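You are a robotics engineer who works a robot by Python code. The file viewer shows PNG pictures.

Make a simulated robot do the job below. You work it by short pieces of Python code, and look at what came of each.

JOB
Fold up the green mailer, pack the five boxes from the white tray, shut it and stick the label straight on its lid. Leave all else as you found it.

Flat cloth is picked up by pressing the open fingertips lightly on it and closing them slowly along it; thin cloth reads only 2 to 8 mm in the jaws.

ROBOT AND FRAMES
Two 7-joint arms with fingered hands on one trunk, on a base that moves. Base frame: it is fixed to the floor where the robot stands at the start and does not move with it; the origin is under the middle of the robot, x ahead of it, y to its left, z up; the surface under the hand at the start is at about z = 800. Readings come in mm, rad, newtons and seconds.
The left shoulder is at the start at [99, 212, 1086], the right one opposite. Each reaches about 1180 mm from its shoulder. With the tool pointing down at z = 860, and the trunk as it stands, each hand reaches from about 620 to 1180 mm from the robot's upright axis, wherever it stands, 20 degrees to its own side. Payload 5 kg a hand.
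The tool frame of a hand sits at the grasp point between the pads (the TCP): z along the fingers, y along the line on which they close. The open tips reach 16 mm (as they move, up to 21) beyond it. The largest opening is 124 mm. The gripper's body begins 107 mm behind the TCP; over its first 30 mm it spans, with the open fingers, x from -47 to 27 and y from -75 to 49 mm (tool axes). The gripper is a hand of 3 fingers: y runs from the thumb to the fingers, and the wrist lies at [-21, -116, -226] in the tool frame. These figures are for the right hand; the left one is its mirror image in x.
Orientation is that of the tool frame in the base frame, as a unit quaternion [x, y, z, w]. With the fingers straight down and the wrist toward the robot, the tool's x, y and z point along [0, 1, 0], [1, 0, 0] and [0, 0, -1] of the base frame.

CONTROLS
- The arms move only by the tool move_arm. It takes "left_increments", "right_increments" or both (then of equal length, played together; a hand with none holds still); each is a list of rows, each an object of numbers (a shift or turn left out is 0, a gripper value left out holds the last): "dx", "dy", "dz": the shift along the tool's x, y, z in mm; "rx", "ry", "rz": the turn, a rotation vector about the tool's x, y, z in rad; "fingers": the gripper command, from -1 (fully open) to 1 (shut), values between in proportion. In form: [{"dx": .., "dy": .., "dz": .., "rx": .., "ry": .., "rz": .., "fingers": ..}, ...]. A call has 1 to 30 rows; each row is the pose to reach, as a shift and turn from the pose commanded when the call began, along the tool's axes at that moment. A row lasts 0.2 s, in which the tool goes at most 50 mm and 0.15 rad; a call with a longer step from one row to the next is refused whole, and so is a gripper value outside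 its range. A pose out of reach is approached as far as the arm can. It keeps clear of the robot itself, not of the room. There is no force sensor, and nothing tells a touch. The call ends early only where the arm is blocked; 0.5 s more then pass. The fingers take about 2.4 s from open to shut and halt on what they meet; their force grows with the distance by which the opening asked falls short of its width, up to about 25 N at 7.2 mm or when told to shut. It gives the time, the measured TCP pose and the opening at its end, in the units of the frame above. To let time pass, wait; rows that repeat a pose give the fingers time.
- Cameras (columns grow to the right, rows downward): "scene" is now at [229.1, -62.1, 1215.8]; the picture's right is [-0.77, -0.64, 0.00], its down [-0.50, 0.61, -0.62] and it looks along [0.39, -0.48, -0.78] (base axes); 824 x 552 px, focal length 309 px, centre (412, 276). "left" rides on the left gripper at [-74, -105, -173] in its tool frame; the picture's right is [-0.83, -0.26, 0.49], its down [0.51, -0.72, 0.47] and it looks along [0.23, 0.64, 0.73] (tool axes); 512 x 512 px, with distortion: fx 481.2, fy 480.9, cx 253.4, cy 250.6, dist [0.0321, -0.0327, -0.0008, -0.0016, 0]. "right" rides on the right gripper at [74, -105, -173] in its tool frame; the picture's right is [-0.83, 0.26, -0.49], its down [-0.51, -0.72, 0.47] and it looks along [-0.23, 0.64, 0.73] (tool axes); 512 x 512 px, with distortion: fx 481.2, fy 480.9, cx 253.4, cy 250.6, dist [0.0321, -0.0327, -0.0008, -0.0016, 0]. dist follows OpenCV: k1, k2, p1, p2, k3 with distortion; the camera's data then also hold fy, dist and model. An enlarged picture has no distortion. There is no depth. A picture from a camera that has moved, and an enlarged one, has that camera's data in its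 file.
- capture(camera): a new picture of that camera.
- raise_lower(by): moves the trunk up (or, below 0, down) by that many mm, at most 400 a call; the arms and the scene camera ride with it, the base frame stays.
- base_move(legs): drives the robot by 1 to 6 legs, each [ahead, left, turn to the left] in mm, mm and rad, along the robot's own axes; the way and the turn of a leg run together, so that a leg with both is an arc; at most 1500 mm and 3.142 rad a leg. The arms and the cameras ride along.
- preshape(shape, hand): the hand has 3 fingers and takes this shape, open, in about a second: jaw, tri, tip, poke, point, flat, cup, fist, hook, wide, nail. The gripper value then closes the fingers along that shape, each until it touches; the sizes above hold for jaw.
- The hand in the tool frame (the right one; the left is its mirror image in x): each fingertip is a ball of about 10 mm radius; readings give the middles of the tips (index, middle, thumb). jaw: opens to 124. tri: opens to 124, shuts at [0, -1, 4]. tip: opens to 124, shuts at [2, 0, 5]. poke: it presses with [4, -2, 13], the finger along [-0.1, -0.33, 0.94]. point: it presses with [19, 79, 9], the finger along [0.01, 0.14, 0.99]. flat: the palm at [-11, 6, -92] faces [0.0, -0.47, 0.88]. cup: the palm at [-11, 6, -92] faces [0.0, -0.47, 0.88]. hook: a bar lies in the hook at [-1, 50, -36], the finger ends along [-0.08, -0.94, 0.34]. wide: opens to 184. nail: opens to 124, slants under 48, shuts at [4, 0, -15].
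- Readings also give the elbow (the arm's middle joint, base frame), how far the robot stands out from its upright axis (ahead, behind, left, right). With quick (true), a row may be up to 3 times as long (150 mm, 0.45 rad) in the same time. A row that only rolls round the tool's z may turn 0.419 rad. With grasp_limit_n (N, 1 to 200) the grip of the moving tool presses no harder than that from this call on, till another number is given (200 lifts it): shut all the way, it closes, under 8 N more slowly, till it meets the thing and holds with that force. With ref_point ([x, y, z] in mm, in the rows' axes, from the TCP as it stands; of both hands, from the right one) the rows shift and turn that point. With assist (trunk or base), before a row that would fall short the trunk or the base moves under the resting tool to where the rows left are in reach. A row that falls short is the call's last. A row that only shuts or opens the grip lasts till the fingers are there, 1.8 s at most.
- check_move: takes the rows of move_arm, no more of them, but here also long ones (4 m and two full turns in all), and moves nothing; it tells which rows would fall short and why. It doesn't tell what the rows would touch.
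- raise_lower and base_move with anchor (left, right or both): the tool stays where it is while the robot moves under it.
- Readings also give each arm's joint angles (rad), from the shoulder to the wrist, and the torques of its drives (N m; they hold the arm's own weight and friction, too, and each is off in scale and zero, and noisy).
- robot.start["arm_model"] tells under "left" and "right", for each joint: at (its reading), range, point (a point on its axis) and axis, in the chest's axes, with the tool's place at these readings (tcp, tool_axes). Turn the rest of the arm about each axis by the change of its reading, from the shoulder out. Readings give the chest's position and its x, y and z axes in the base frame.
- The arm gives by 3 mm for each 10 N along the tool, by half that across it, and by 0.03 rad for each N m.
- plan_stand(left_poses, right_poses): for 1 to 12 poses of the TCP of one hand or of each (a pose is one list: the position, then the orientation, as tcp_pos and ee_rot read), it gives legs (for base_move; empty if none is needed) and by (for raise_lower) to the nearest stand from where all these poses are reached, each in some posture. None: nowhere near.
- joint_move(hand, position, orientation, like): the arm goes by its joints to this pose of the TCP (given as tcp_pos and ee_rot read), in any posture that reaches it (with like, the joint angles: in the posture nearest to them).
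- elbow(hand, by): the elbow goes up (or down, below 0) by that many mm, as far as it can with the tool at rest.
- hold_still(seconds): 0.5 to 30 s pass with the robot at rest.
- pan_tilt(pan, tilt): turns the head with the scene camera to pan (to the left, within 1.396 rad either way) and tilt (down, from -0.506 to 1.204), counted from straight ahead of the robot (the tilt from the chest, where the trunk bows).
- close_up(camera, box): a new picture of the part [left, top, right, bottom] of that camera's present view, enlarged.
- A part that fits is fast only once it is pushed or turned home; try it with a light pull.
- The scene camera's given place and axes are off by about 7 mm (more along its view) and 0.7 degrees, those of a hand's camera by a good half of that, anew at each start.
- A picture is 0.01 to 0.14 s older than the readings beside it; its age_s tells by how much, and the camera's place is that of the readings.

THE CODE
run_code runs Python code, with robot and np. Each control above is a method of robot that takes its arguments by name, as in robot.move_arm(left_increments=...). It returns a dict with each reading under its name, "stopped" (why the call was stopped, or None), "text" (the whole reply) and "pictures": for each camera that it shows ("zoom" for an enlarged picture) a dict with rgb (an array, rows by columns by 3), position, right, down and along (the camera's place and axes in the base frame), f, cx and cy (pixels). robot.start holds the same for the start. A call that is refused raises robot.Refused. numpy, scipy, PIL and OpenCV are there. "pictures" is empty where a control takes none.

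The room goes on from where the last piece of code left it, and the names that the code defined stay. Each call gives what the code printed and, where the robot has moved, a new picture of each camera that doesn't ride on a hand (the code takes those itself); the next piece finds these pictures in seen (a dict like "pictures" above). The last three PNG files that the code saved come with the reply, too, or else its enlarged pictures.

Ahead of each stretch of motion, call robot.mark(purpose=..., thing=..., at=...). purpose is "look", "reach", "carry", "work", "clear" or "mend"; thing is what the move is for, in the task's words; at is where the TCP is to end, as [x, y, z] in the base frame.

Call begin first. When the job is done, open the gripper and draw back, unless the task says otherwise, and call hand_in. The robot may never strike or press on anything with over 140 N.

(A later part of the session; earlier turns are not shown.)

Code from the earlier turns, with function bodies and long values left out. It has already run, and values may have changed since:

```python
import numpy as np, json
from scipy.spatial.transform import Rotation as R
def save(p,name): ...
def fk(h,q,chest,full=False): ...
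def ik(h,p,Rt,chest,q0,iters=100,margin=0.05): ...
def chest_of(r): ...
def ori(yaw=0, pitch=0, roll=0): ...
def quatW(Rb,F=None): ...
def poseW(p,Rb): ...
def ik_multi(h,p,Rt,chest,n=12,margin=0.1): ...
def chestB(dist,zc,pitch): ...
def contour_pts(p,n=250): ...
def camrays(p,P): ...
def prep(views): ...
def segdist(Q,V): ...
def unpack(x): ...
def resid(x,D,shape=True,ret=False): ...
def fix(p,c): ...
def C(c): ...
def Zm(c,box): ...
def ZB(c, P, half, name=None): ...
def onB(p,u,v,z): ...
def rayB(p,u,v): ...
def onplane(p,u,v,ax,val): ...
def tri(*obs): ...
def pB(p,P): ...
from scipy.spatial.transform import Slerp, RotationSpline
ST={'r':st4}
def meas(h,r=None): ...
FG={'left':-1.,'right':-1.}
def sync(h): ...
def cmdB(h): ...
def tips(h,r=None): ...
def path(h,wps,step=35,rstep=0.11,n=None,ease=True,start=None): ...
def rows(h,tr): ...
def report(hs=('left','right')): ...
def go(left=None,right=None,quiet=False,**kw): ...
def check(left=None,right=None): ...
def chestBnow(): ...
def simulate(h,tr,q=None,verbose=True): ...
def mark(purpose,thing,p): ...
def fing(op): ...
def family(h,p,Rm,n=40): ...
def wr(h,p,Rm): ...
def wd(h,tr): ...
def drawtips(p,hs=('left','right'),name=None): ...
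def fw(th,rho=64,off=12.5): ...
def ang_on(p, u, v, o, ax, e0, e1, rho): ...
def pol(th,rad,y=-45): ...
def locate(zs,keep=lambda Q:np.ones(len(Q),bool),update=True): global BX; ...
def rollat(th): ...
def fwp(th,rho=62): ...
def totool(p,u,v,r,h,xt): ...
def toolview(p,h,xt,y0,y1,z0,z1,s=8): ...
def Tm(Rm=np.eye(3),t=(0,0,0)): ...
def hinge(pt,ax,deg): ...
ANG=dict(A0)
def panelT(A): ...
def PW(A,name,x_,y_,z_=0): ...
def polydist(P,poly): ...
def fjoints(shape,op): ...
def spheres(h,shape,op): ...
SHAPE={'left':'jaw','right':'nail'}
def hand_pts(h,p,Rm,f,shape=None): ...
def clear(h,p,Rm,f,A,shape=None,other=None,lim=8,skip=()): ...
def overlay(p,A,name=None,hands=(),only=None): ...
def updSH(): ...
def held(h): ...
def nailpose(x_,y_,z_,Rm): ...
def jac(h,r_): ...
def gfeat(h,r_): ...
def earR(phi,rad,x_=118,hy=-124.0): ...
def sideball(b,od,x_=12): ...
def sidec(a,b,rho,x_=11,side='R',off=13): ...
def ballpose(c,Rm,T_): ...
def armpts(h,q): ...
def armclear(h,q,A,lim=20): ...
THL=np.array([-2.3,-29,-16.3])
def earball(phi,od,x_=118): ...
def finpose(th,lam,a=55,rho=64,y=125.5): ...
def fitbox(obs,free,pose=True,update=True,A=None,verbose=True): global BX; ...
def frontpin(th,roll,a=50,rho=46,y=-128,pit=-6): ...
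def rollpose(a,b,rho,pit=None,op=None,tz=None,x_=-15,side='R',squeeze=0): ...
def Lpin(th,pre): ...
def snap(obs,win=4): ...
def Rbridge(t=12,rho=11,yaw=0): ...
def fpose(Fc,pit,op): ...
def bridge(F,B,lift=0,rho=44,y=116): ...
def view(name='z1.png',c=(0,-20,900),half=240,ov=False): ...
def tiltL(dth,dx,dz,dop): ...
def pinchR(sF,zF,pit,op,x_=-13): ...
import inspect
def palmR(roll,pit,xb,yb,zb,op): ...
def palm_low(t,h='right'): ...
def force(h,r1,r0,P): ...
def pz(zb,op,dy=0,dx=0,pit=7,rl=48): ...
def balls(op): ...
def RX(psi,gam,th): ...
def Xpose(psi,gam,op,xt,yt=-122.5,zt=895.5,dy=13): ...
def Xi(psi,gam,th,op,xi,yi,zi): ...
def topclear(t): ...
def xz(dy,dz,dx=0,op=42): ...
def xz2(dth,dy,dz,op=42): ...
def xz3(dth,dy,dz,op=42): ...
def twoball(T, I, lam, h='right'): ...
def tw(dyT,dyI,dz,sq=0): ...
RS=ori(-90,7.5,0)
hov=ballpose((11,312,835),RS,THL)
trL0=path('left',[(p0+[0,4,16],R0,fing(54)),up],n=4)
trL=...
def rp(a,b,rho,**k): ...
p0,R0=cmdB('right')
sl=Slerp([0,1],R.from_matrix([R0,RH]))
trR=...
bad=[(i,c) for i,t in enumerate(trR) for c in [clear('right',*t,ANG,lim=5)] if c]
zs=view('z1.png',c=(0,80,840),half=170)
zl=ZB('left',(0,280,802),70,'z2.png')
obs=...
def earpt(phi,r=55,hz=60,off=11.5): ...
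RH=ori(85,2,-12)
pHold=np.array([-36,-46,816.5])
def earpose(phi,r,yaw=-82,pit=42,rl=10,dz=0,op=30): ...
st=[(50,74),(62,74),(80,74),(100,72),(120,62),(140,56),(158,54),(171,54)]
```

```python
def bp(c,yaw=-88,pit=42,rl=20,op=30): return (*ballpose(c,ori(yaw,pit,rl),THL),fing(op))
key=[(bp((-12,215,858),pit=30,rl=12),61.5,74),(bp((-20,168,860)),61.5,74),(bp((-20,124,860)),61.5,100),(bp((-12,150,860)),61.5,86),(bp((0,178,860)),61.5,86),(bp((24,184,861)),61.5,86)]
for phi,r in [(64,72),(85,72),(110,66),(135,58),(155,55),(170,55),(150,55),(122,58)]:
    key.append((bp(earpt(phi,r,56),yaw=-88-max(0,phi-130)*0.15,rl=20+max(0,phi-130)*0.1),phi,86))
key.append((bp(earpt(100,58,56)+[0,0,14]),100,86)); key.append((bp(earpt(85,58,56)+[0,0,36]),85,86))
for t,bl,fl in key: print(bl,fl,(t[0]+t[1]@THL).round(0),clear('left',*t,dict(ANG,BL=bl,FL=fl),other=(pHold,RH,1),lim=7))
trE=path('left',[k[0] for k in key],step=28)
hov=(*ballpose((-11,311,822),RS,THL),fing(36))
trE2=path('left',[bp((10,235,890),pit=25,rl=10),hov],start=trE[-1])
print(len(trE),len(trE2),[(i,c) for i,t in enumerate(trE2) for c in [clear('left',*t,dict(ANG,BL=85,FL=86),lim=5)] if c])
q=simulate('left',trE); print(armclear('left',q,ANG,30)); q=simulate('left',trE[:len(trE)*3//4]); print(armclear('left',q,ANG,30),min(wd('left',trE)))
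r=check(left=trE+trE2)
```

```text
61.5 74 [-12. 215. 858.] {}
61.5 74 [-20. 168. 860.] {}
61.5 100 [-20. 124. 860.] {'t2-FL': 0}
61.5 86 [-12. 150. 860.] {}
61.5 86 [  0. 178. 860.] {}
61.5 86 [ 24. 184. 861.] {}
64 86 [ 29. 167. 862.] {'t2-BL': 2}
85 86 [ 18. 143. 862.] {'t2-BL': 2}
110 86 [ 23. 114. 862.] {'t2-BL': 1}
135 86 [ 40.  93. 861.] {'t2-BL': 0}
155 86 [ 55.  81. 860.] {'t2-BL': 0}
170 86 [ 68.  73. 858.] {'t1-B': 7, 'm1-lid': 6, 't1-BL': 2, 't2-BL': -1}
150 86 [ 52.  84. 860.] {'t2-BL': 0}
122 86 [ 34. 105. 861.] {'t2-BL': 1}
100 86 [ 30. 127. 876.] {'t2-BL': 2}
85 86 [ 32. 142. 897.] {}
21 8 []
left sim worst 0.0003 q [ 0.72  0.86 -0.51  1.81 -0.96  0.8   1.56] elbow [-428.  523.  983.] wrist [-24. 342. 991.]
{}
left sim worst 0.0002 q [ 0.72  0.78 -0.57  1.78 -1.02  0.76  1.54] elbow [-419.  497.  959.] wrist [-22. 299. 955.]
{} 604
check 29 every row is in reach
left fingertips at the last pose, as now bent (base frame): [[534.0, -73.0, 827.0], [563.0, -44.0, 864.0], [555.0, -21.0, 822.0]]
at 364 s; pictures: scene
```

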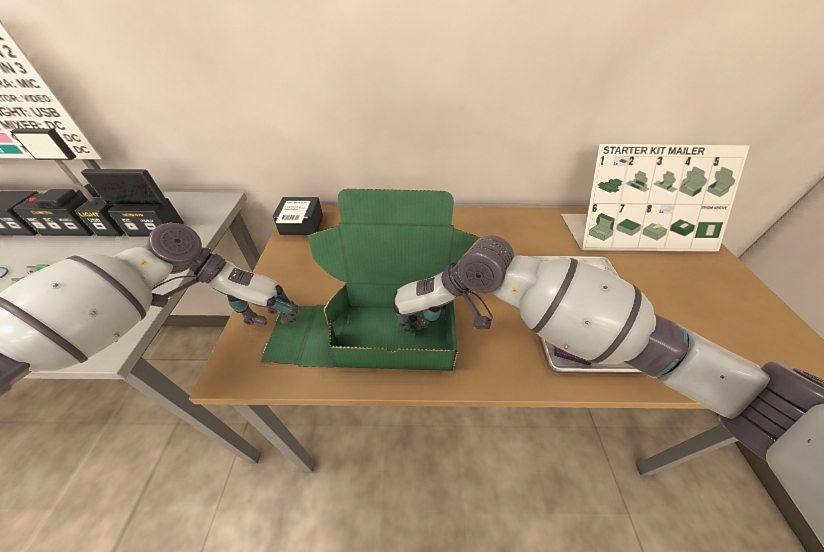

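```python
K=[(k[0][0]+[0,3,0],k[0][1],k[0][2]) for k in key]
s1=path('left',K[:3],step=30); s2=path('left',K[3:12],step=26,start=s1[-1])
hov=(*ballpose((-11,311,822),RS,THL),fing(36))
s3=path('left',K[12:]+[bp((10,235,890),pit=25,rl=10),hov],step=30,start=s2[-1])
trR=path('right',[(pHold+[0,0,7],RH,1)],n=3)+[(pHold+[0,0,dz],RH,1) for dz in (0,-6,-11)]
print(len(s1),len(s2),len(s3))
mark('work','left ears of the mailer',K[11][0])
go(left=s1+s2+[s2[-1]],right=trR)
view('z3.png',c=(0,80,860),half=150)
mark('reach','left side flap of the mailer',hov[0])
go(left=s3)
zs=view('z1.png',c=(0,80,840),half=170); zl=ZB('left',(-15,290,802),55,'z2.png')
```

```text
10 10 12
L tcp [ 74.6  44.7 867.2] err [-0.1 -0.2 -0.3] rot err [-0.001  0.005 -0.003] open 30.5 elbow [-383.  459.  942.]
   tips [[64.5, 35.0, 893.2], [66.4, 87.1, 907.3], [67.7, 74.1, 859.0]] q [0.794, 0.686, -0.579, 1.667, -1.045, 0.853, 1.487]
R tcp [-37.2 -43.9 820.9] err [-1.2  2.1 15.4] rot err [ 0.013 -0.001  0.002] open 0.0 elbow [-283. -557. 1012.]
   tips [[-45.4, -38.4, 814.7], [-21.8, -43.0, 821.0], [-36.4, -49.0, 817.9]] q [1.089, 0.759, -1.086, 2.059, -2.11, 0.967, 2.705]
L tcp [ -9.5 281.1 808.9] err [-0.8  1.  -0.7] rot err [-0.003  0.008  0.001] open 34.8 elbow [-399.  570. 1073.]
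   tips [[-14.0, 254.1, 827.1], [3.9, 292.8, 865.0], [-11.2, 310.5, 820.6]] q [0.96, 1.037, -0.777, 1.649, -1.269, 1.216, 1.81]
at 372 s; pictures: scene, z3.png, z1.png, z2.png
```

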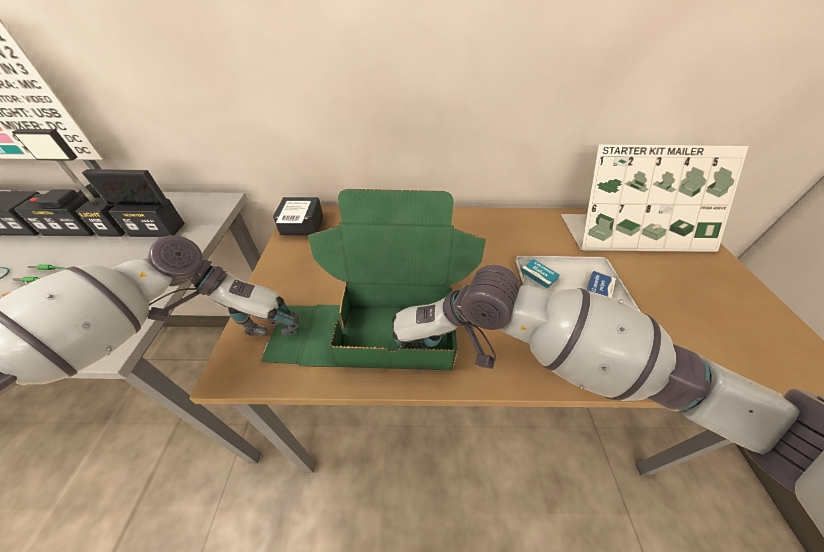

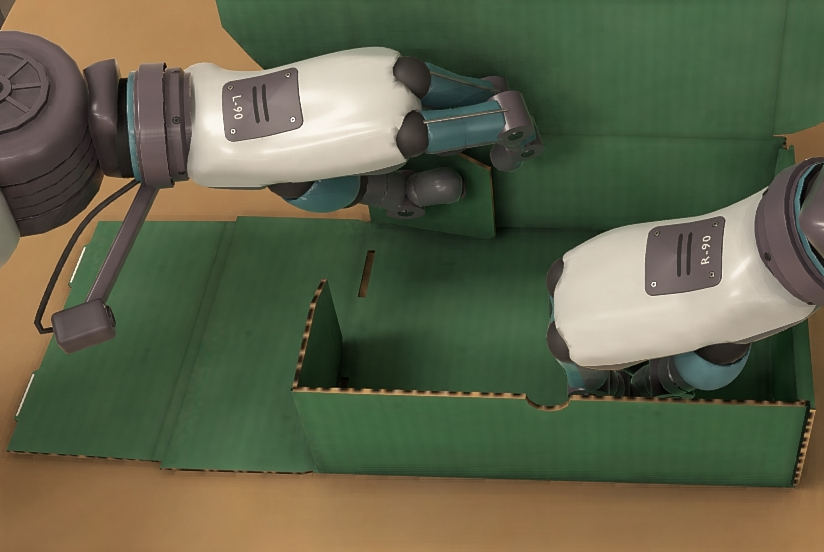

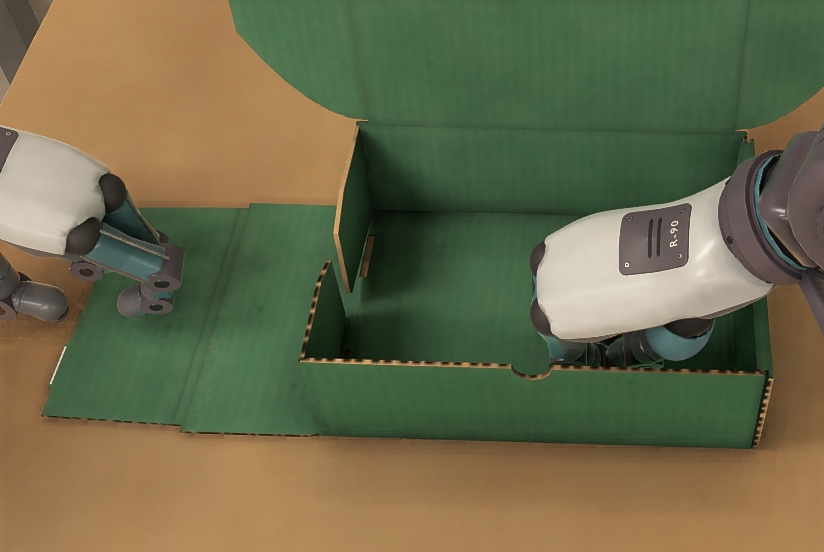

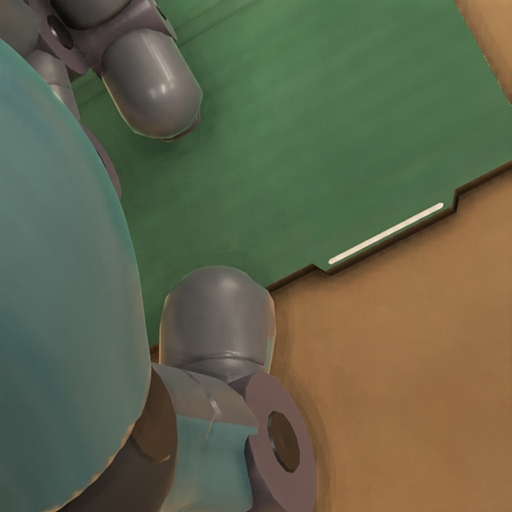

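```python
for uv in [(270,287),(313,264),(457,189),(511,162),(151,347)]: print(uv,onB(zl,*uv,802.5).round(1))
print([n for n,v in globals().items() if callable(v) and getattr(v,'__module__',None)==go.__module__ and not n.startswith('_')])
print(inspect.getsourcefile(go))
import linecache
ks=[k for k in linecache.cache if '212.7' in ''.join(linecache.cache[k][2] if len(linecache.cache[k])>2 else [])]
print(ks)
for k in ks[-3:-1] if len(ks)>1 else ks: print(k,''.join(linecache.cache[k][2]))
```

```text
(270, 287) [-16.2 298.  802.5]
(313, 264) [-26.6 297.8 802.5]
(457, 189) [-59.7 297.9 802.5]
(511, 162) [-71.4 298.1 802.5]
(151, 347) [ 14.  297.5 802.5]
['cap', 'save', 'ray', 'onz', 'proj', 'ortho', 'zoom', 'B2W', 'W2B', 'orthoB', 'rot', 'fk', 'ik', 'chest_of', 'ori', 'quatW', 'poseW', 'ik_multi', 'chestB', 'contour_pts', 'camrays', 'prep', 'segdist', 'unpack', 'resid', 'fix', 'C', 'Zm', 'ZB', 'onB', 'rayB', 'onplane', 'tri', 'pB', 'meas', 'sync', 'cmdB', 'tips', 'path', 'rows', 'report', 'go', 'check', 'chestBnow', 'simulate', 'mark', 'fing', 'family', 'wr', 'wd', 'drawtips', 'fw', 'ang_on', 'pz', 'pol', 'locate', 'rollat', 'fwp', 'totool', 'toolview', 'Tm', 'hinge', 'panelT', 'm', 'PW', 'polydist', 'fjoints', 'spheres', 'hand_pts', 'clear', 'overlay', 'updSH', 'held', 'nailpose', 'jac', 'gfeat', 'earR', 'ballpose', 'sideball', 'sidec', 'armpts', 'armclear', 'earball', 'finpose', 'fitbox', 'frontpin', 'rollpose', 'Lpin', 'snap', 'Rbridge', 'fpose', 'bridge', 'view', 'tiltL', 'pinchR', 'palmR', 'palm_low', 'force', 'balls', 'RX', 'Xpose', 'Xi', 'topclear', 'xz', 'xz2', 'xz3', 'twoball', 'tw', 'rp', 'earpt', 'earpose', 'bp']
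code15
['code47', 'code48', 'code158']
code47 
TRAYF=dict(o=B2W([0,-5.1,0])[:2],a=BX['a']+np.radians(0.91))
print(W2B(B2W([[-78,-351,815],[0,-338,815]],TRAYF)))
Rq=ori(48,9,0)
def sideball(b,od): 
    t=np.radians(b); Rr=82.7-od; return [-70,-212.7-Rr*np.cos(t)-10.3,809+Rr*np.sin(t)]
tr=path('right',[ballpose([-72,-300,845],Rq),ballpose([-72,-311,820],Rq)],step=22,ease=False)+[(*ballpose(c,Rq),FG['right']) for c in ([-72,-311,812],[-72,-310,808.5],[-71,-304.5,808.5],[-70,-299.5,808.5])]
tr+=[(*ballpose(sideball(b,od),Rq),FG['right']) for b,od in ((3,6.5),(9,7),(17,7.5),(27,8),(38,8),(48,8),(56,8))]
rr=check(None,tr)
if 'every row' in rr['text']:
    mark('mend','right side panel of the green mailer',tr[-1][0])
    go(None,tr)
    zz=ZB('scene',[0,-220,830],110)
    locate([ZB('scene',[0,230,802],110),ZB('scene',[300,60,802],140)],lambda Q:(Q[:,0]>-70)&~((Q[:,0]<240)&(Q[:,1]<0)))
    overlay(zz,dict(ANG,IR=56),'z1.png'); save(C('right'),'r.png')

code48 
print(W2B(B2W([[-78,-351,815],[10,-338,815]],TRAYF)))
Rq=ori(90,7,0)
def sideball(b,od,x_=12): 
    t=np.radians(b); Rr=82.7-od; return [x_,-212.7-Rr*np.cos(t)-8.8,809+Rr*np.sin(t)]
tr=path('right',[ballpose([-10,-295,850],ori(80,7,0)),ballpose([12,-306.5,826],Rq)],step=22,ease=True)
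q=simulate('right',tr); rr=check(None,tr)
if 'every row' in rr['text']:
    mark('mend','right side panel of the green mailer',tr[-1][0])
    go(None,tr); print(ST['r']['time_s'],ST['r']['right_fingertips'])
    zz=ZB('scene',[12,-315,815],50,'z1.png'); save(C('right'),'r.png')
at 372 s; pictures: none, as the robot has not moved
```

```python
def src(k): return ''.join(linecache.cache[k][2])
ks=sorted([k for k in linecache.cache if k.startswith('code') and k[4:].isdigit()],key=lambda k:int(k[4:]))
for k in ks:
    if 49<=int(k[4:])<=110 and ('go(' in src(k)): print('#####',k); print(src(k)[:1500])
```

```text
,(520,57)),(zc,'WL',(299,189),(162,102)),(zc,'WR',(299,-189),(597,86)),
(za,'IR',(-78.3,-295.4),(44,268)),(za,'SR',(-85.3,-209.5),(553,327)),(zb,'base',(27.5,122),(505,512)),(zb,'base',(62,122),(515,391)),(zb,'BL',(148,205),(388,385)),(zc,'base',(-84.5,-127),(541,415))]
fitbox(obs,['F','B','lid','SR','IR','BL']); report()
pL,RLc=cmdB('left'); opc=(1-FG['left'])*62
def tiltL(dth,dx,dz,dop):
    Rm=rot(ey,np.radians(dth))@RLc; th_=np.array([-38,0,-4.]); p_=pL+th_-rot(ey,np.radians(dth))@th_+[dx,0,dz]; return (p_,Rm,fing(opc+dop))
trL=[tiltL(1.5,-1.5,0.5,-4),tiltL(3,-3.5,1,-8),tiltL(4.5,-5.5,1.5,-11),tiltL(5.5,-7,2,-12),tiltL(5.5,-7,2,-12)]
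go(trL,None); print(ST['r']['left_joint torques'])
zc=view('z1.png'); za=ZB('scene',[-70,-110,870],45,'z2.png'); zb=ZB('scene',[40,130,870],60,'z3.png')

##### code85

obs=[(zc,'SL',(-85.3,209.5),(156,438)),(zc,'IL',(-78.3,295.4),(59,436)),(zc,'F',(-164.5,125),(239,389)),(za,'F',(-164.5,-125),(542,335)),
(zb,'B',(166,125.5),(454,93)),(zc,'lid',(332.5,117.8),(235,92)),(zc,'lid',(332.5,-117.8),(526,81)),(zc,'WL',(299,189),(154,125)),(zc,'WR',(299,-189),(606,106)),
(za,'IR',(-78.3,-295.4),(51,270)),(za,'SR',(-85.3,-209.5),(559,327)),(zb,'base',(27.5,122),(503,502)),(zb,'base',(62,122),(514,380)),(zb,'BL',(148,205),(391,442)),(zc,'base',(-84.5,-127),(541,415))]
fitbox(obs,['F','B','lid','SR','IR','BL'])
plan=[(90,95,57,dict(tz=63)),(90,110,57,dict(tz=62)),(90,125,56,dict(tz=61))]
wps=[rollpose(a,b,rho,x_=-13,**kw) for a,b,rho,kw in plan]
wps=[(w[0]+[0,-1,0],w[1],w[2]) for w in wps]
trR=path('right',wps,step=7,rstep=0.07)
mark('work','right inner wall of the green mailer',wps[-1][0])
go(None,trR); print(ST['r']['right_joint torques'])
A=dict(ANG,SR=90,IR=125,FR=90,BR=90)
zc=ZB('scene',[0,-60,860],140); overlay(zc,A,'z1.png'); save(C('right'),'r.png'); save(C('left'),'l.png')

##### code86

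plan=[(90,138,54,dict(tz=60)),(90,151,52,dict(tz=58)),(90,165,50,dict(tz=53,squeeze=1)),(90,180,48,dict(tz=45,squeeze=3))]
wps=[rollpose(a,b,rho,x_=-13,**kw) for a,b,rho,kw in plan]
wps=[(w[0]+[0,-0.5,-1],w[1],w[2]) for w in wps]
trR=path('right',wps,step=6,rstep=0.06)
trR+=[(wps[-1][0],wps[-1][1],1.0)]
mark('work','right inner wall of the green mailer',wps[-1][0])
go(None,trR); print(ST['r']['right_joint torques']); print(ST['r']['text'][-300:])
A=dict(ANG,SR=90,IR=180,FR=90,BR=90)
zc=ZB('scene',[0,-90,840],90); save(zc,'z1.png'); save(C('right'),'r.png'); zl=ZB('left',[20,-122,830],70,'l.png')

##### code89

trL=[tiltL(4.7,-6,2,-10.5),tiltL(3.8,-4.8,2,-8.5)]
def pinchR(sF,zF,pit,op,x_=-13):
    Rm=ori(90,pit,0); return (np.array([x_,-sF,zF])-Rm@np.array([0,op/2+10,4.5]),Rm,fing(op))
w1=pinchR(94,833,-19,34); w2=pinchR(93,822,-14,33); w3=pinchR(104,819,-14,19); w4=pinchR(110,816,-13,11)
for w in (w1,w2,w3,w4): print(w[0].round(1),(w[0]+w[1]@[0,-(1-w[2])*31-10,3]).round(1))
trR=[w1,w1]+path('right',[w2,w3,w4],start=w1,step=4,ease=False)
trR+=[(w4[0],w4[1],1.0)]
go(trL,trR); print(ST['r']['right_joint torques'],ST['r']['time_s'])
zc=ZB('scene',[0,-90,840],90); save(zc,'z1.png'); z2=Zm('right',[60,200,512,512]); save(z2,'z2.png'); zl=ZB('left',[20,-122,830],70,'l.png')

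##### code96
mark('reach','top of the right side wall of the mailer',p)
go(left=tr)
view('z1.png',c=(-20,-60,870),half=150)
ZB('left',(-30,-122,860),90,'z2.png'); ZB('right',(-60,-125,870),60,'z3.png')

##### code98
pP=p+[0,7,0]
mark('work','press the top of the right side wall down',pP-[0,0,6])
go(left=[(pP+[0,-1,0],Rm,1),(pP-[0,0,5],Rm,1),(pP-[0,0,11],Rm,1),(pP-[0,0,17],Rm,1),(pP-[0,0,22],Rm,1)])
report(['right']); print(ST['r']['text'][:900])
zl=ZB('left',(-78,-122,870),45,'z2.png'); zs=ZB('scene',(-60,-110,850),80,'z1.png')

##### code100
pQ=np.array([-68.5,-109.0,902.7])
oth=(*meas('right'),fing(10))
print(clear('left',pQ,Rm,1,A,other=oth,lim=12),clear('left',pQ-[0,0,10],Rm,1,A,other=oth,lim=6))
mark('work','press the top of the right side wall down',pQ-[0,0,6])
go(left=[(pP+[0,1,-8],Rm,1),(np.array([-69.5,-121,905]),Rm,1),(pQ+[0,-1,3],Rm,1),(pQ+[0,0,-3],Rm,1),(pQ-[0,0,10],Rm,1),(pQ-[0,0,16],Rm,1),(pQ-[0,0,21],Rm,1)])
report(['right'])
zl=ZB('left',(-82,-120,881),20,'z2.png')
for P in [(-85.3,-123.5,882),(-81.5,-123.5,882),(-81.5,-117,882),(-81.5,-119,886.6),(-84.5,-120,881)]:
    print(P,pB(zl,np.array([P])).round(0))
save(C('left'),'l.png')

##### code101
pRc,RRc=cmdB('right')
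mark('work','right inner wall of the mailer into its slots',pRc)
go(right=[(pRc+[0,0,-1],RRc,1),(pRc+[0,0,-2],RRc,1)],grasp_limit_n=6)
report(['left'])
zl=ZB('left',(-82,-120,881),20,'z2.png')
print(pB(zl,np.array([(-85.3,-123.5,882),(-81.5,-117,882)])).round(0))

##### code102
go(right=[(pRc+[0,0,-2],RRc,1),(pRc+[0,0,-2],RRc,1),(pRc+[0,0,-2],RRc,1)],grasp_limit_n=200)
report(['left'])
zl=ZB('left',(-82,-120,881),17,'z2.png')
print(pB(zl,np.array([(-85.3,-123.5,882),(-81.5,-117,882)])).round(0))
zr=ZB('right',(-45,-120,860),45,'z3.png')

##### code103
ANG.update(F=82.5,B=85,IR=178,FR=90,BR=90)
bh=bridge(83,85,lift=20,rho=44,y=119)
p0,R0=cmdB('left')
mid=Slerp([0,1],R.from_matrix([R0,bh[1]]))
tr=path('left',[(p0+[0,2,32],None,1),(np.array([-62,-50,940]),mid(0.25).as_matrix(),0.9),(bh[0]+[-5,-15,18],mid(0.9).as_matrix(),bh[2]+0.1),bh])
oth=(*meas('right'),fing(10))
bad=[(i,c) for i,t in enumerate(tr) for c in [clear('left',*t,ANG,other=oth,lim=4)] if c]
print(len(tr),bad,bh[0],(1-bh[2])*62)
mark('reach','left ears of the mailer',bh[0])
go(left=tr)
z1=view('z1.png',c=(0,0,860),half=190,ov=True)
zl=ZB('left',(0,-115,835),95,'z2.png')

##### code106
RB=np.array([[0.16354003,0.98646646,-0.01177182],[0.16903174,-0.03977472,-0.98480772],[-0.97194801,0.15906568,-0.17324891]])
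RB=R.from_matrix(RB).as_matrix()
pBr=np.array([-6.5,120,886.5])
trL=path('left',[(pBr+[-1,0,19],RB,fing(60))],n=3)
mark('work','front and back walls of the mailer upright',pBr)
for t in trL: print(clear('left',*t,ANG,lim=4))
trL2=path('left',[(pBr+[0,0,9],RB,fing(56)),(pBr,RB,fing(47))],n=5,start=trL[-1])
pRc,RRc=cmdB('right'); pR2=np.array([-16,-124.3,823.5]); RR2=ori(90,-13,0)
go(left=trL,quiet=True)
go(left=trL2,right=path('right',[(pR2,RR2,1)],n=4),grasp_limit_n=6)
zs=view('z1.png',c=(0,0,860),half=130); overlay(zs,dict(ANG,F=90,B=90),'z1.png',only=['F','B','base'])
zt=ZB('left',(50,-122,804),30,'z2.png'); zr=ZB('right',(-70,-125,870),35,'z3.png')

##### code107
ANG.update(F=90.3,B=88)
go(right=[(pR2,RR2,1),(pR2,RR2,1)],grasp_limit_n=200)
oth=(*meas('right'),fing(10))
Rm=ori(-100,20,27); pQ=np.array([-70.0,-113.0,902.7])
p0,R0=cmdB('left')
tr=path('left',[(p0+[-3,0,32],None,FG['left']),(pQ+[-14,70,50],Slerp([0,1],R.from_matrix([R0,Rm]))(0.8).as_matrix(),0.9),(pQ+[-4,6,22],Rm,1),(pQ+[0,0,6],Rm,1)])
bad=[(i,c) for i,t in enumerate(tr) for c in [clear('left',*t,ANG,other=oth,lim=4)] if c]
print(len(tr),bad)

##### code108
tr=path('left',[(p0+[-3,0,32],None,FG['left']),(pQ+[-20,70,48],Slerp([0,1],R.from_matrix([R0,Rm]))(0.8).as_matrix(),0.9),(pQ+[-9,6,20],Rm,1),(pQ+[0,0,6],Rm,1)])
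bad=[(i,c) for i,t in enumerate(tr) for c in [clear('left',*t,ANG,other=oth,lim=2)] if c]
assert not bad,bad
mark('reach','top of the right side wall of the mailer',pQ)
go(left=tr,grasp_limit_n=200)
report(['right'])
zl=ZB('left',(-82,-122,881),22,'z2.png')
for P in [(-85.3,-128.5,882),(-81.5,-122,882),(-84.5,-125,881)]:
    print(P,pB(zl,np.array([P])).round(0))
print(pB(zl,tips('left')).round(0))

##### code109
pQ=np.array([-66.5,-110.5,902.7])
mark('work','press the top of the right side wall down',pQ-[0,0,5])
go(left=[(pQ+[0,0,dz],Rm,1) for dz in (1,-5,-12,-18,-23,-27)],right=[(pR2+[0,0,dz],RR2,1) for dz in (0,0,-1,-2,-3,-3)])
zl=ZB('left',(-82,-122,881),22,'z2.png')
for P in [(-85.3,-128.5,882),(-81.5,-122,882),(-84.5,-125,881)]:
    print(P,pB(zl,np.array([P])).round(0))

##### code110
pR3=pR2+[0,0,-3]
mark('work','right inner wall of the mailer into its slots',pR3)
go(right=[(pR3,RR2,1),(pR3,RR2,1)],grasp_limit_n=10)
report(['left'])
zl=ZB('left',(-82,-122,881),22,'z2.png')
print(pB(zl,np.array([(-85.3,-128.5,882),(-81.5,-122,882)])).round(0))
at 372 s; pictures: none, as the robot has not moved
```

```python
ANG.update(FL=87,BL=88)
dY=2.6; f36=fing(36)
def sbL(b,od,x_=-10.5):
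    t=np.radians(b); Rr=82.7-od; return [x_,212.7+dY+Rr*np.cos(t)+8.8,809.5+Rr*np.sin(t)]
tr=[(*ballpose(c,RS,THL),f36) for c in ([-10.5,307+dY,816],[-10.5,307+dY,811],[-10.5,306.5+dY,809.2],[-10.5,302.5+dY,809.2],[-10.5,298.5+dY,809.2])]
tr+=[(*ballpose(sbL(b,6.5),RS,THL),f36) for b in (4,12,23,35,46,55)]
mark('work','left side flap of the mailer',tr[-1][0])
go(left=tr)
zz=ZB('scene',[0,200,830],120); overlay(zz,dict(ANG,IL=56),'z1.png',only=['SL','sL','IL','base']); save(C('left'),'l.png')
```

```text
L tcp [ -7.9 240.4 862.3] err [0.3 3.4 2.8] rot err [0.002 0.003 0.005] open 36.5 elbow [-387.  570. 1083.]
   tips [[-12.3, 213.2, 880.3], [5.3, 251.8, 918.6], [-9.4, 268.0, 878.5]] q [1.021, 1.035, -0.778, 1.756, -1.302, 1.223, 1.962]
at 376 s; pictures: scene, z1.png, l.png
```

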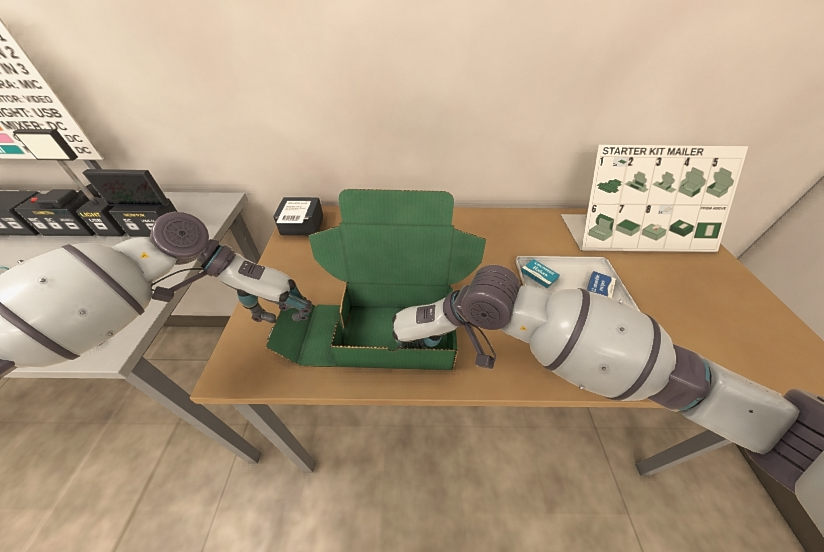

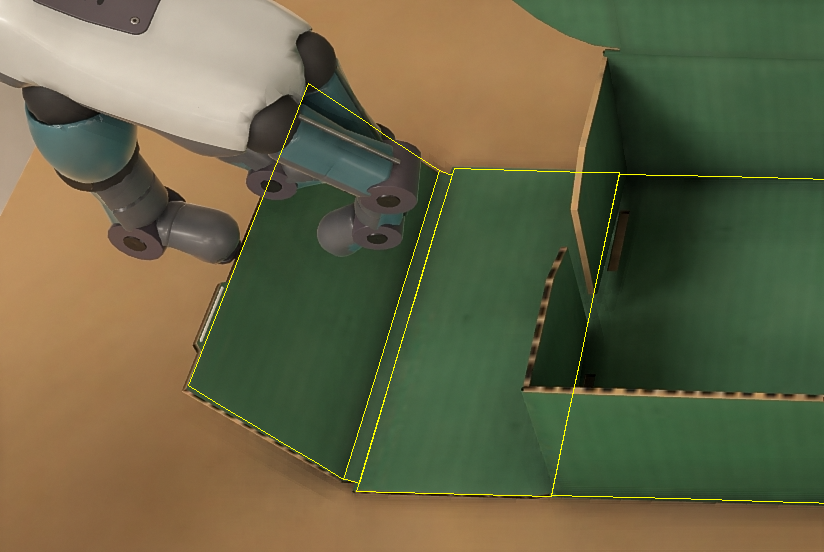

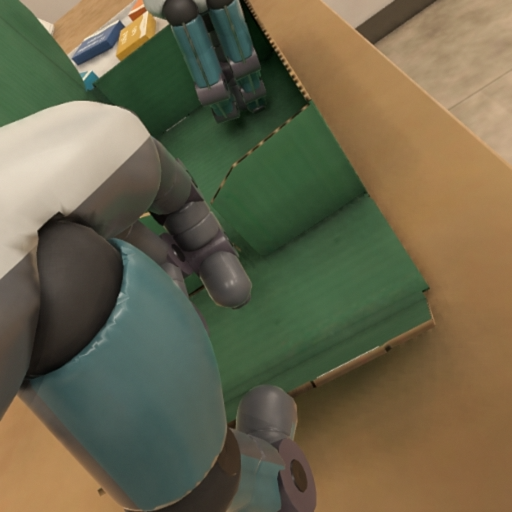

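```python
c0=cmdB('left')[0]+cmdB('left')[1]@THL
hR=(*meas('right'),1)
def mkraise(xx,rl=0):
    o=np.array([0,dY,0])
    plan=[(ballpose(c0+[2,13,8],ori(-90,10,0),THL),0,56),(ballpose(o+[xx-12,301,858],ori(-90,17,0),THL),0,28),(ballpose(o+[xx-3,306,833],ori(-90,20,0),THL),0,28),(ballpose(o+[xx,295,818],ori(-90,20,0),THL),0,28)]
    for a,b,rho,pit in [(0,29,68,22),(10,36,66,26),(28,44,65,28),(48,52,64,24),(68,58,62,20),(86,60,58,18)]:
        plan.append((ballpose(o+sidec(a,b,rho,xx,'L'),ori(-90,pit,rl),THL),a,b))
    return plan
plan=mkraise(14)
for (p_,Rm),a,b in plan: print(a,b,(p_+Rm@THL).round(0),clear('left',p_-[0,dY,0],Rm,f36,dict(ANG,SL=a,IL=b),other=hR,lim=14))
tr=path('left',[w+(f36,) for w,_,_ in plan],step=20); print(len(tr))
rr=check(tr); q=simulate('left',tr); print(armclear('left',q,ANG,30))
```

```text
0 56 [ -9. 281. 880.] {'t2-IL': 11}
0 28 [  2. 304. 858.] {'t2-IL': 13}
0 28 [ 11. 309. 833.] {'m1-IL': 13, 't2-IL': 12}
0 28 [ 14. 298. 818.] {'i2-IL': 7, 'm1-IL': 3, 'm2-IL': 5, 't2-IL': 14, 't1-table': 4, 't2-table': 5}
0 29 [ 14. 284. 824.] {'m1-IL': 14, 't2-IL': 3, 't1-table': 9, 't2-table': 10}
10 36 [ 14. 272. 857.] {'m1-IL': 12, 'm2-IL': 13, 't2-IL': 3}
28 44 [ 14. 239. 902.] {'m1-IL': 8, 'm2-IL': 9, 't2-IL': 3}
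48 52 [ 14. 189. 933.] {'m1-IL': 9, 'm2-IL': 10, 't2-IL': 3}
68 58 [ 14. 135. 940.] {'m1-IL': 13, 't2-IL': 2}
86 60 [ 14.  93. 931.] {'t2-IL': 2}
19
check 19 every row is in reach
left fingertips at the last pose, as now bent (base frame): [[482.0, -284.0, 946.0], [513.0, -249.0, 976.0], [503.0, -231.0, 927.0]]
left sim worst 0.0002 q [ 1.14  0.83 -0.85  1.82 -1.32  1.11  2.18] elbow [-311.  508. 1048.] wrist [  38.  240. 1103.]
{}
at 376 s; pictures: scene
```

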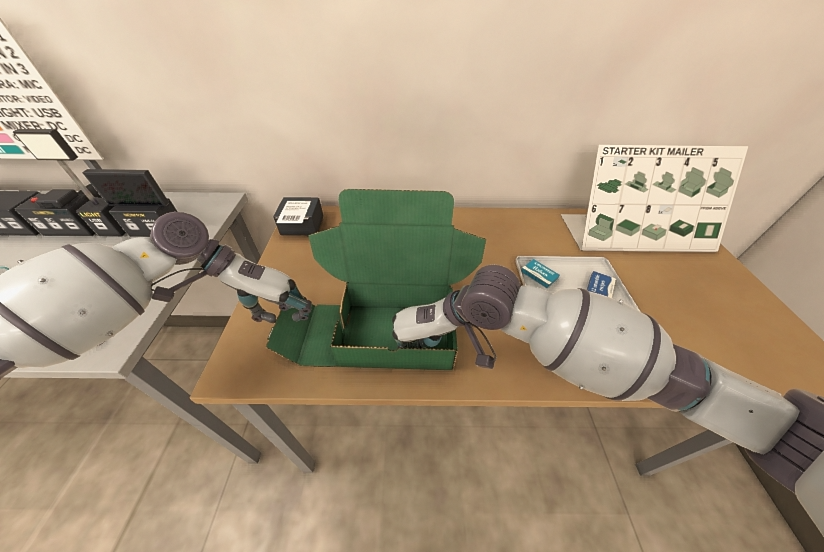

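```python
mark('work','left side wall of the mailer',tr[-1][0])
go(left=tr); report(['right'])
zz=ZB('scene',[0,90,870],140); overlay(zz,dict(ANG,SL=86,IL=60),'z1.png',only=['SL','sL','IL','base']); save(C('left'),'l.png'); save(C('right'),'r.png')
```

```text
L tcp [ 18.   61.  922.3] err [ 1.7  0.5 -2. ] rot err [-0.006  0.006 -0.006] open 35.6 elbow [-306.  507. 1045.]
   tips [[13.4, 37.8, 945.2], [31.5, 82.8, 975.3], [14.4, 91.8, 928.6]] q [1.138, 0.82, -0.841, 1.81, -1.312, 1.122, 2.168]
R tcp [-37.1 -43.6 820.9] err [-1.1  2.4 15.4] rot err [ 0.011 -0.001 -0.   ] open 0.0 elbow [-283. -557. 1012.]
   tips [[-45.3, -38.2, 814.7], [-21.7, -42.7, 821.0], [-36.3, -48.8, 818.0]] q [1.089, 0.759, -1.086, 2.059, -2.112, 0.967, 2.707]
at 380 s; pictures: scene, z1.png, l.png, r.png
```

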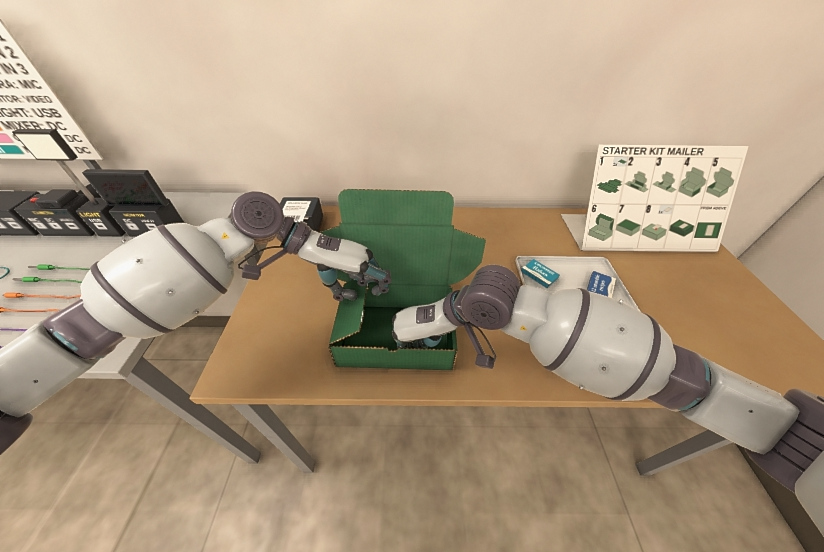

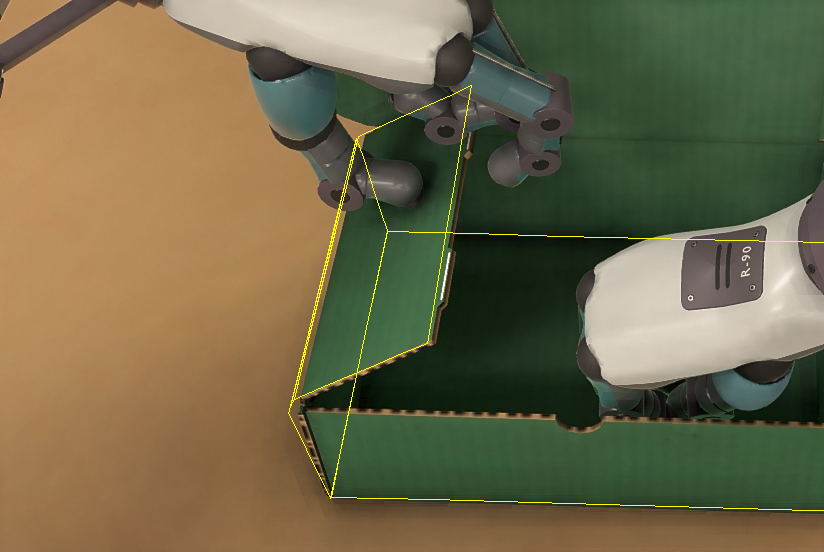

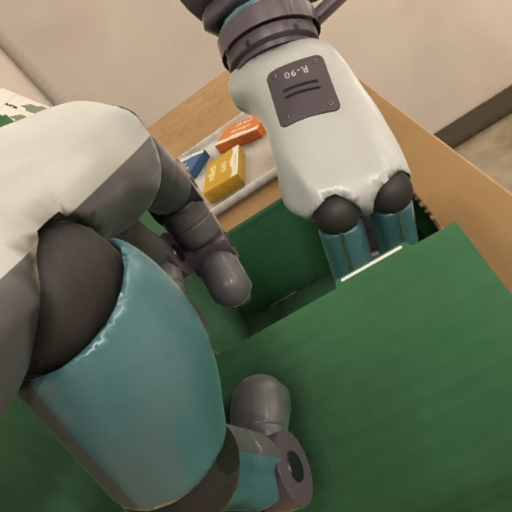

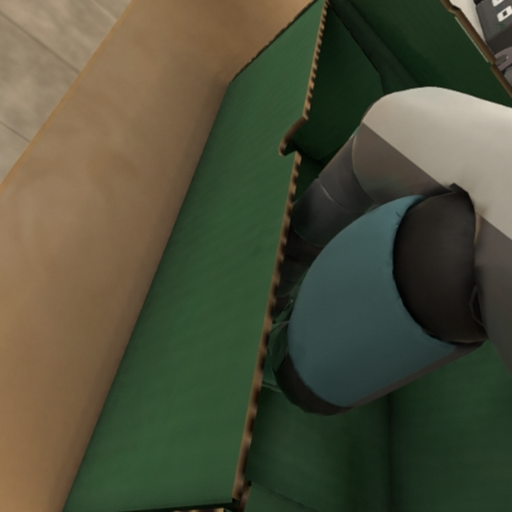

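```python
tr=path('left',[ballpose([13,120,955],ori(-90,12,0),THL)+(f36,),ballpose([8,165,992],ori(-90,12,0),THL)+(fing(50),)],step=22)
mark('clear','left side wall of the mailer',tr[-1][0])
go(left=tr)
ST['r']=robot.preshape(shape='jaw',hand='left'); SHAPE['left']='jaw'; FG['left']=-1.
ANG.update(SL=48,IL=27)
zz=ZB('scene',[0,130,870],140); overlay(zz,ANG,'z1.png',only=['SL','sL','IL','base']); report()
```

```text
L tcp [ 10.2 134.2 980.8] err [-0.1  1.  -1.3] rot err [-0.001  0.004 -0.003] open 49.9 elbow [-324.  545. 1095.]
   tips [[7.0, 103.1, 1000.6], [23.5, 150.2, 1035.9], [7.0, 172.8, 987.3]] q [1.216, 0.937, -0.81, 1.859, -1.278, 1.239, 2.218]
L tcp [ 10.4 134.2 981. ] err [ 0.1  0.9 -1.1] rot err [-0.001  0.004 -0.003] open 121.0 elbow [-320.  545. 1097.]
   tips [[1.8, 64.3, 992.1], [25.2, 66.4, 989.2], [7.9, 203.3, 963.4]] q [1.216, 0.937, -0.81, 1.857, -1.278, 1.241, 2.218]
R tcp [-37.1 -43.6 820.8] err [-1.1  2.4 15.3] rot err [ 0.013 -0.001  0.002] open 0.0 elbow [-283. -557. 1012.]
   tips [[-45.3, -38.2, 814.6], [-21.7, -42.7, 820.9], [-36.3, -48.8, 817.8]] q [1.089, 0.759, -1.086, 2.059, -2.112, 0.965, 2.707]
at 383 s; pictures: scene, z1.png
```

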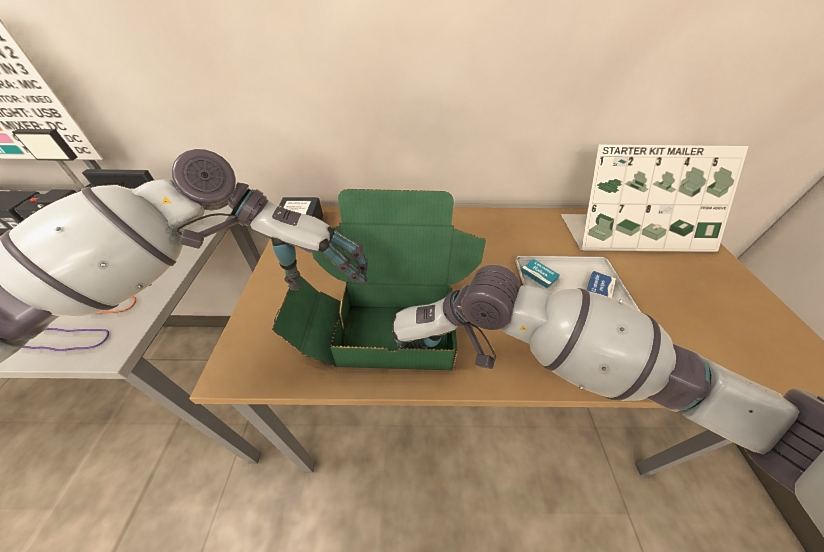

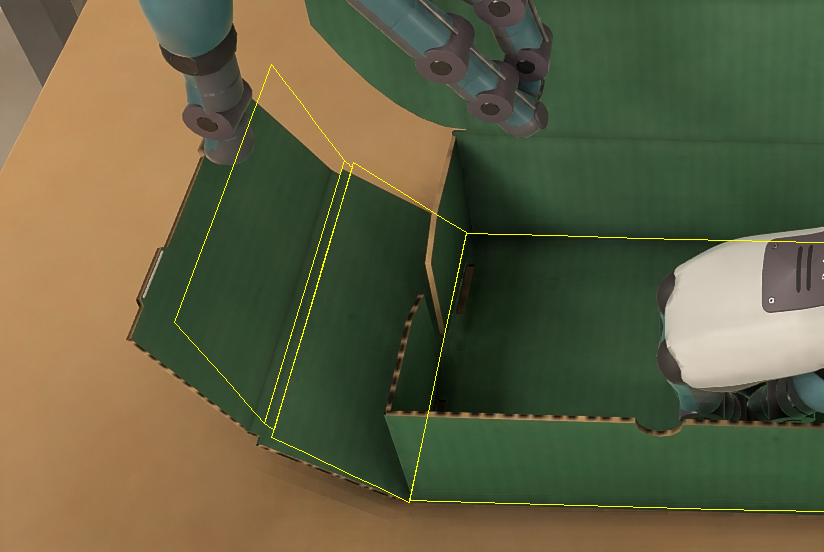

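```python
obs=[(zz,'IL',(-78.3,295.4),(129,340)),(zz,'SL',(-85.3,209.5),(258,445)),(zz,'SL',(85.3,209.5),(346,171)),(zz,'F',(-164.5,125),(388,413)),(zz,'F',(-84.5,125,-1.5),(414,501)),(zz,'B',(166,125.5),(457,133)),
(zz,'base',(62,120,1.5),(475,266)),(zz,'base',(26,120,1.5),(465,313)),(zz,'BL',(148,205),(428,262)),(zz,'FL',(-147,205),(420,296))]
fitbox(obs,['F','B','SL','IL','FL','BL'],pose=False)
def rp(a,b,rho,dy=0,dz=0,**k):
    t=rollpose(a,b,rho,side='L',x_=XL,**k); return (t[0]+[0,dY+dy,dz],t[1],t[2])
XL=12
hR=(*meas('right'),1)
w0=rp(41,21,62,14,-6,pit=30,op=90)
app=path('left',[([12,225,985],ori(-90,18,0),fing(92)),([12,300,942],ori(-90,28,0),fing(90)),w0],step=32)
print([(i,c) for i,t in enumerate(app) for c in [clear('left',*t,ANG,lim=8)] if c])
plan=[(40,25,62,dict(pit=30,op=90)),(58,31,62,dict(pit=33,op=84)),(75,39,63,dict(pit=36,op=78)),(90,52,64,dict(pit=36,op=74)),(90,70,64,dict(pit=31,op=72)),(90,82,63,dict(tz=66,squeeze=0.5)),(90,95,62,dict(tz=64,squeeze=1))]
wps=[rp(a,b,rho,**kw) for a,b,rho,kw in plan]
for (a,b,_,_),t in zip(plan,wps): print(a,b,t[0].round(0),round((1-t[2])*62),clear('left',t[0]-[0,dY,0],t[1],t[2],dict(ANG,SL=a,IL=b,FL=90,BL=90),other=hR,lim=8))
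tr1=path('left',wps,step=18,rstep=0.08,start=app[-1])
q=simulate('left',app); print(armclear('left',q,ANG,30)); q=simulate('left',app+tr1); print(armclear('left',q,ANG,30)); print(len(app),len(tr1)); rr=check(app+tr1)
```

```text
pose [0. 0.] 0.0 from start [ 4.7 24.2] -1.25 {'F': 91.4, 'B': 85.1, 'SL': 40.7, 'IL': 22.0, 'FL': 87.2, 'BL': 89.7} res [0.3 1.1 1.4 0.2 1.6 2.4 1.6 1.6 0.3 0.3]
[]
40 25 [ 12. 284. 886.] 90 {'i1-IL': 0, 'i2-IL': 1, 'm1-IL': -4, 'm2-IL': -4}
58 31 [ 12. 235. 913.] 84 {'i2-IL': 1, 'm1-IL': 4, 'm2-IL': 0}
75 39 [ 12. 179. 923.] 78 {'i2-IL': 0, 'm2-IL': 0}
90 52 [ 12. 126. 913.] 74 {'i2-IL': 0, 'm2-IL': 0}
90 70 [ 12. 113. 901.] 72 {'i2-IL': 0, 'm2-IL': 0}
90 82 [ 12. 107. 891.] 67 {'t2-BL': 4, 't2-SL': 1, 't2-sL': 7, 'i2-IL': 0, 'm2-IL': 0}
90 95 [ 12. 105. 883.] 63 {'t2-BL': 4, 't2-SL': 1, 't2-sL': 8, 'i2-IL': 0, 'm2-IL': 0}
left sim worst 0.001 q [ 0.92  1.02 -0.64  1.47 -0.86  1.35  1.57] elbow [-403.  569. 1068.] wrist [  33.  513. 1016.]
{}
left sim worst 0.001 q [ 1.09  0.89 -0.86  1.77 -1.22  1.08  2.01] elbow [-339.  529. 1052.] wrist [  33.  289. 1058.]
{}
9 16
check 25 every row is in reach
left fingertips at the last pose, as now bent (base frame): [[473.0, -283.0, 902.0], [495.0, -289.0, 899.0], [526.0, -159.0, 856.0]]
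at 383 s; pictures: scene
```

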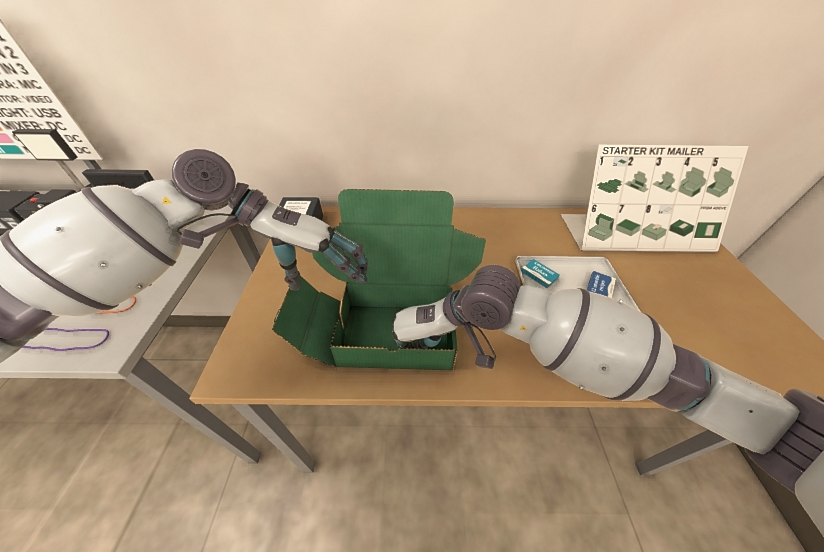

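```python
wps=[rp(a,b,rho,dy=-2 if a==90 else 0,**kw) for a,b,rho,kw in plan]
tr1=path('left',wps,step=18,rstep=0.08,start=app[-1])
mark('work','left side wall of the mailer',tr1[-1][0])
go(left=app+tr1)
A=dict(ANG,SL=90,IL=95,FL=90,BL=90)
zz=ZB('scene',[-30,100,870],110); overlay(zz,A,'z1.png',only=['SL','sL','IL']); save(C('left'),'l.png'); ZB('right',(-70,120,880),50,'r.png');
```

```text
L tcp [ 12.8 102.9 883. ] err [ 0.8  0.2 -0.2] rot err [-0.008  0.001  0.   ] open 65.2 elbow [-336.  528. 1046.]
   tips [[4.8, 61.7, 892.7], [27.9, 60.8, 892.8], [13.1, 143.0, 863.9]] q [1.082, 0.885, -0.855, 1.761, -1.22, 1.084, 2.009]
at 388 s; pictures: scene, z1.png, l.png, r.png
```

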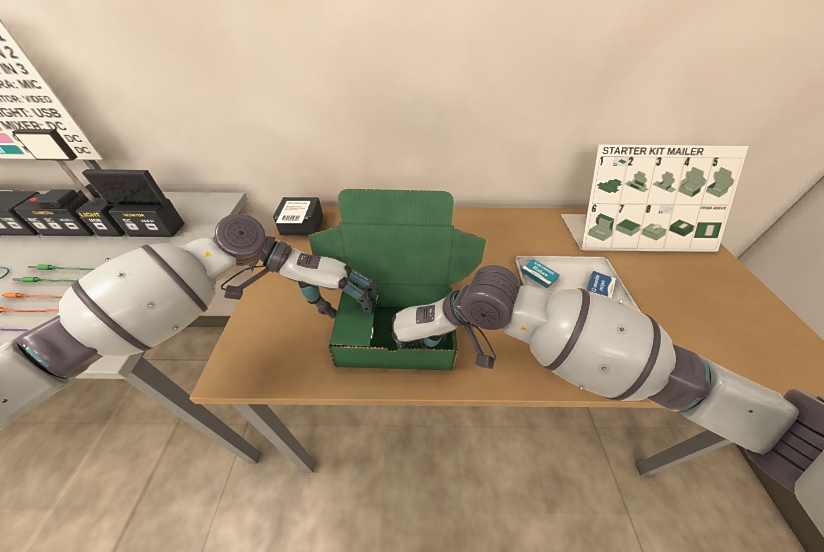

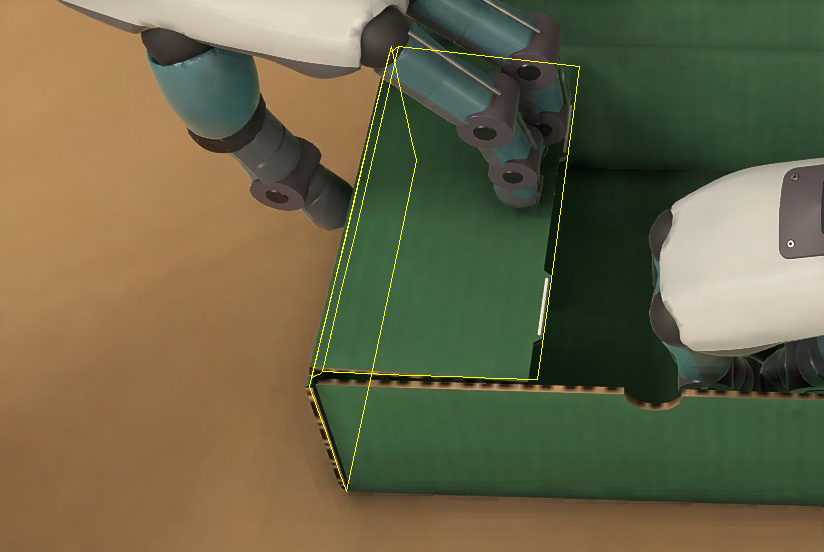

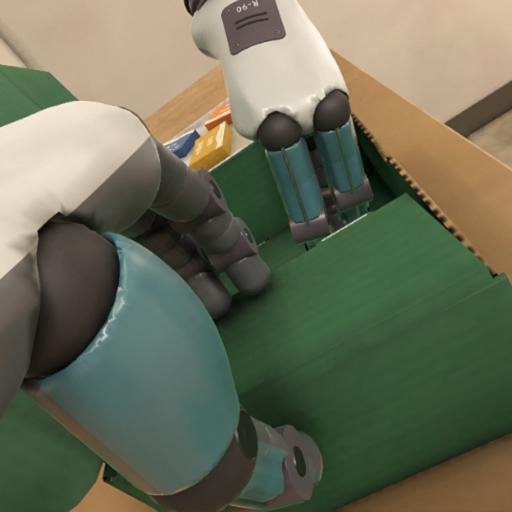

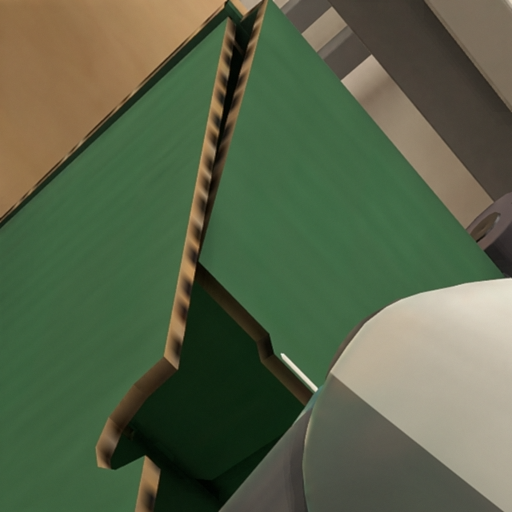

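```python
ZB('scene',(-82,118,882),22,'z1.png'); za=ZB('left',(-82,120,882),20,'z2.png'); ZB('right',(-82,122,882),20,'z3.png');
```

```text
at 388 s; pictures: z1.png, z2.png, z3.png
```

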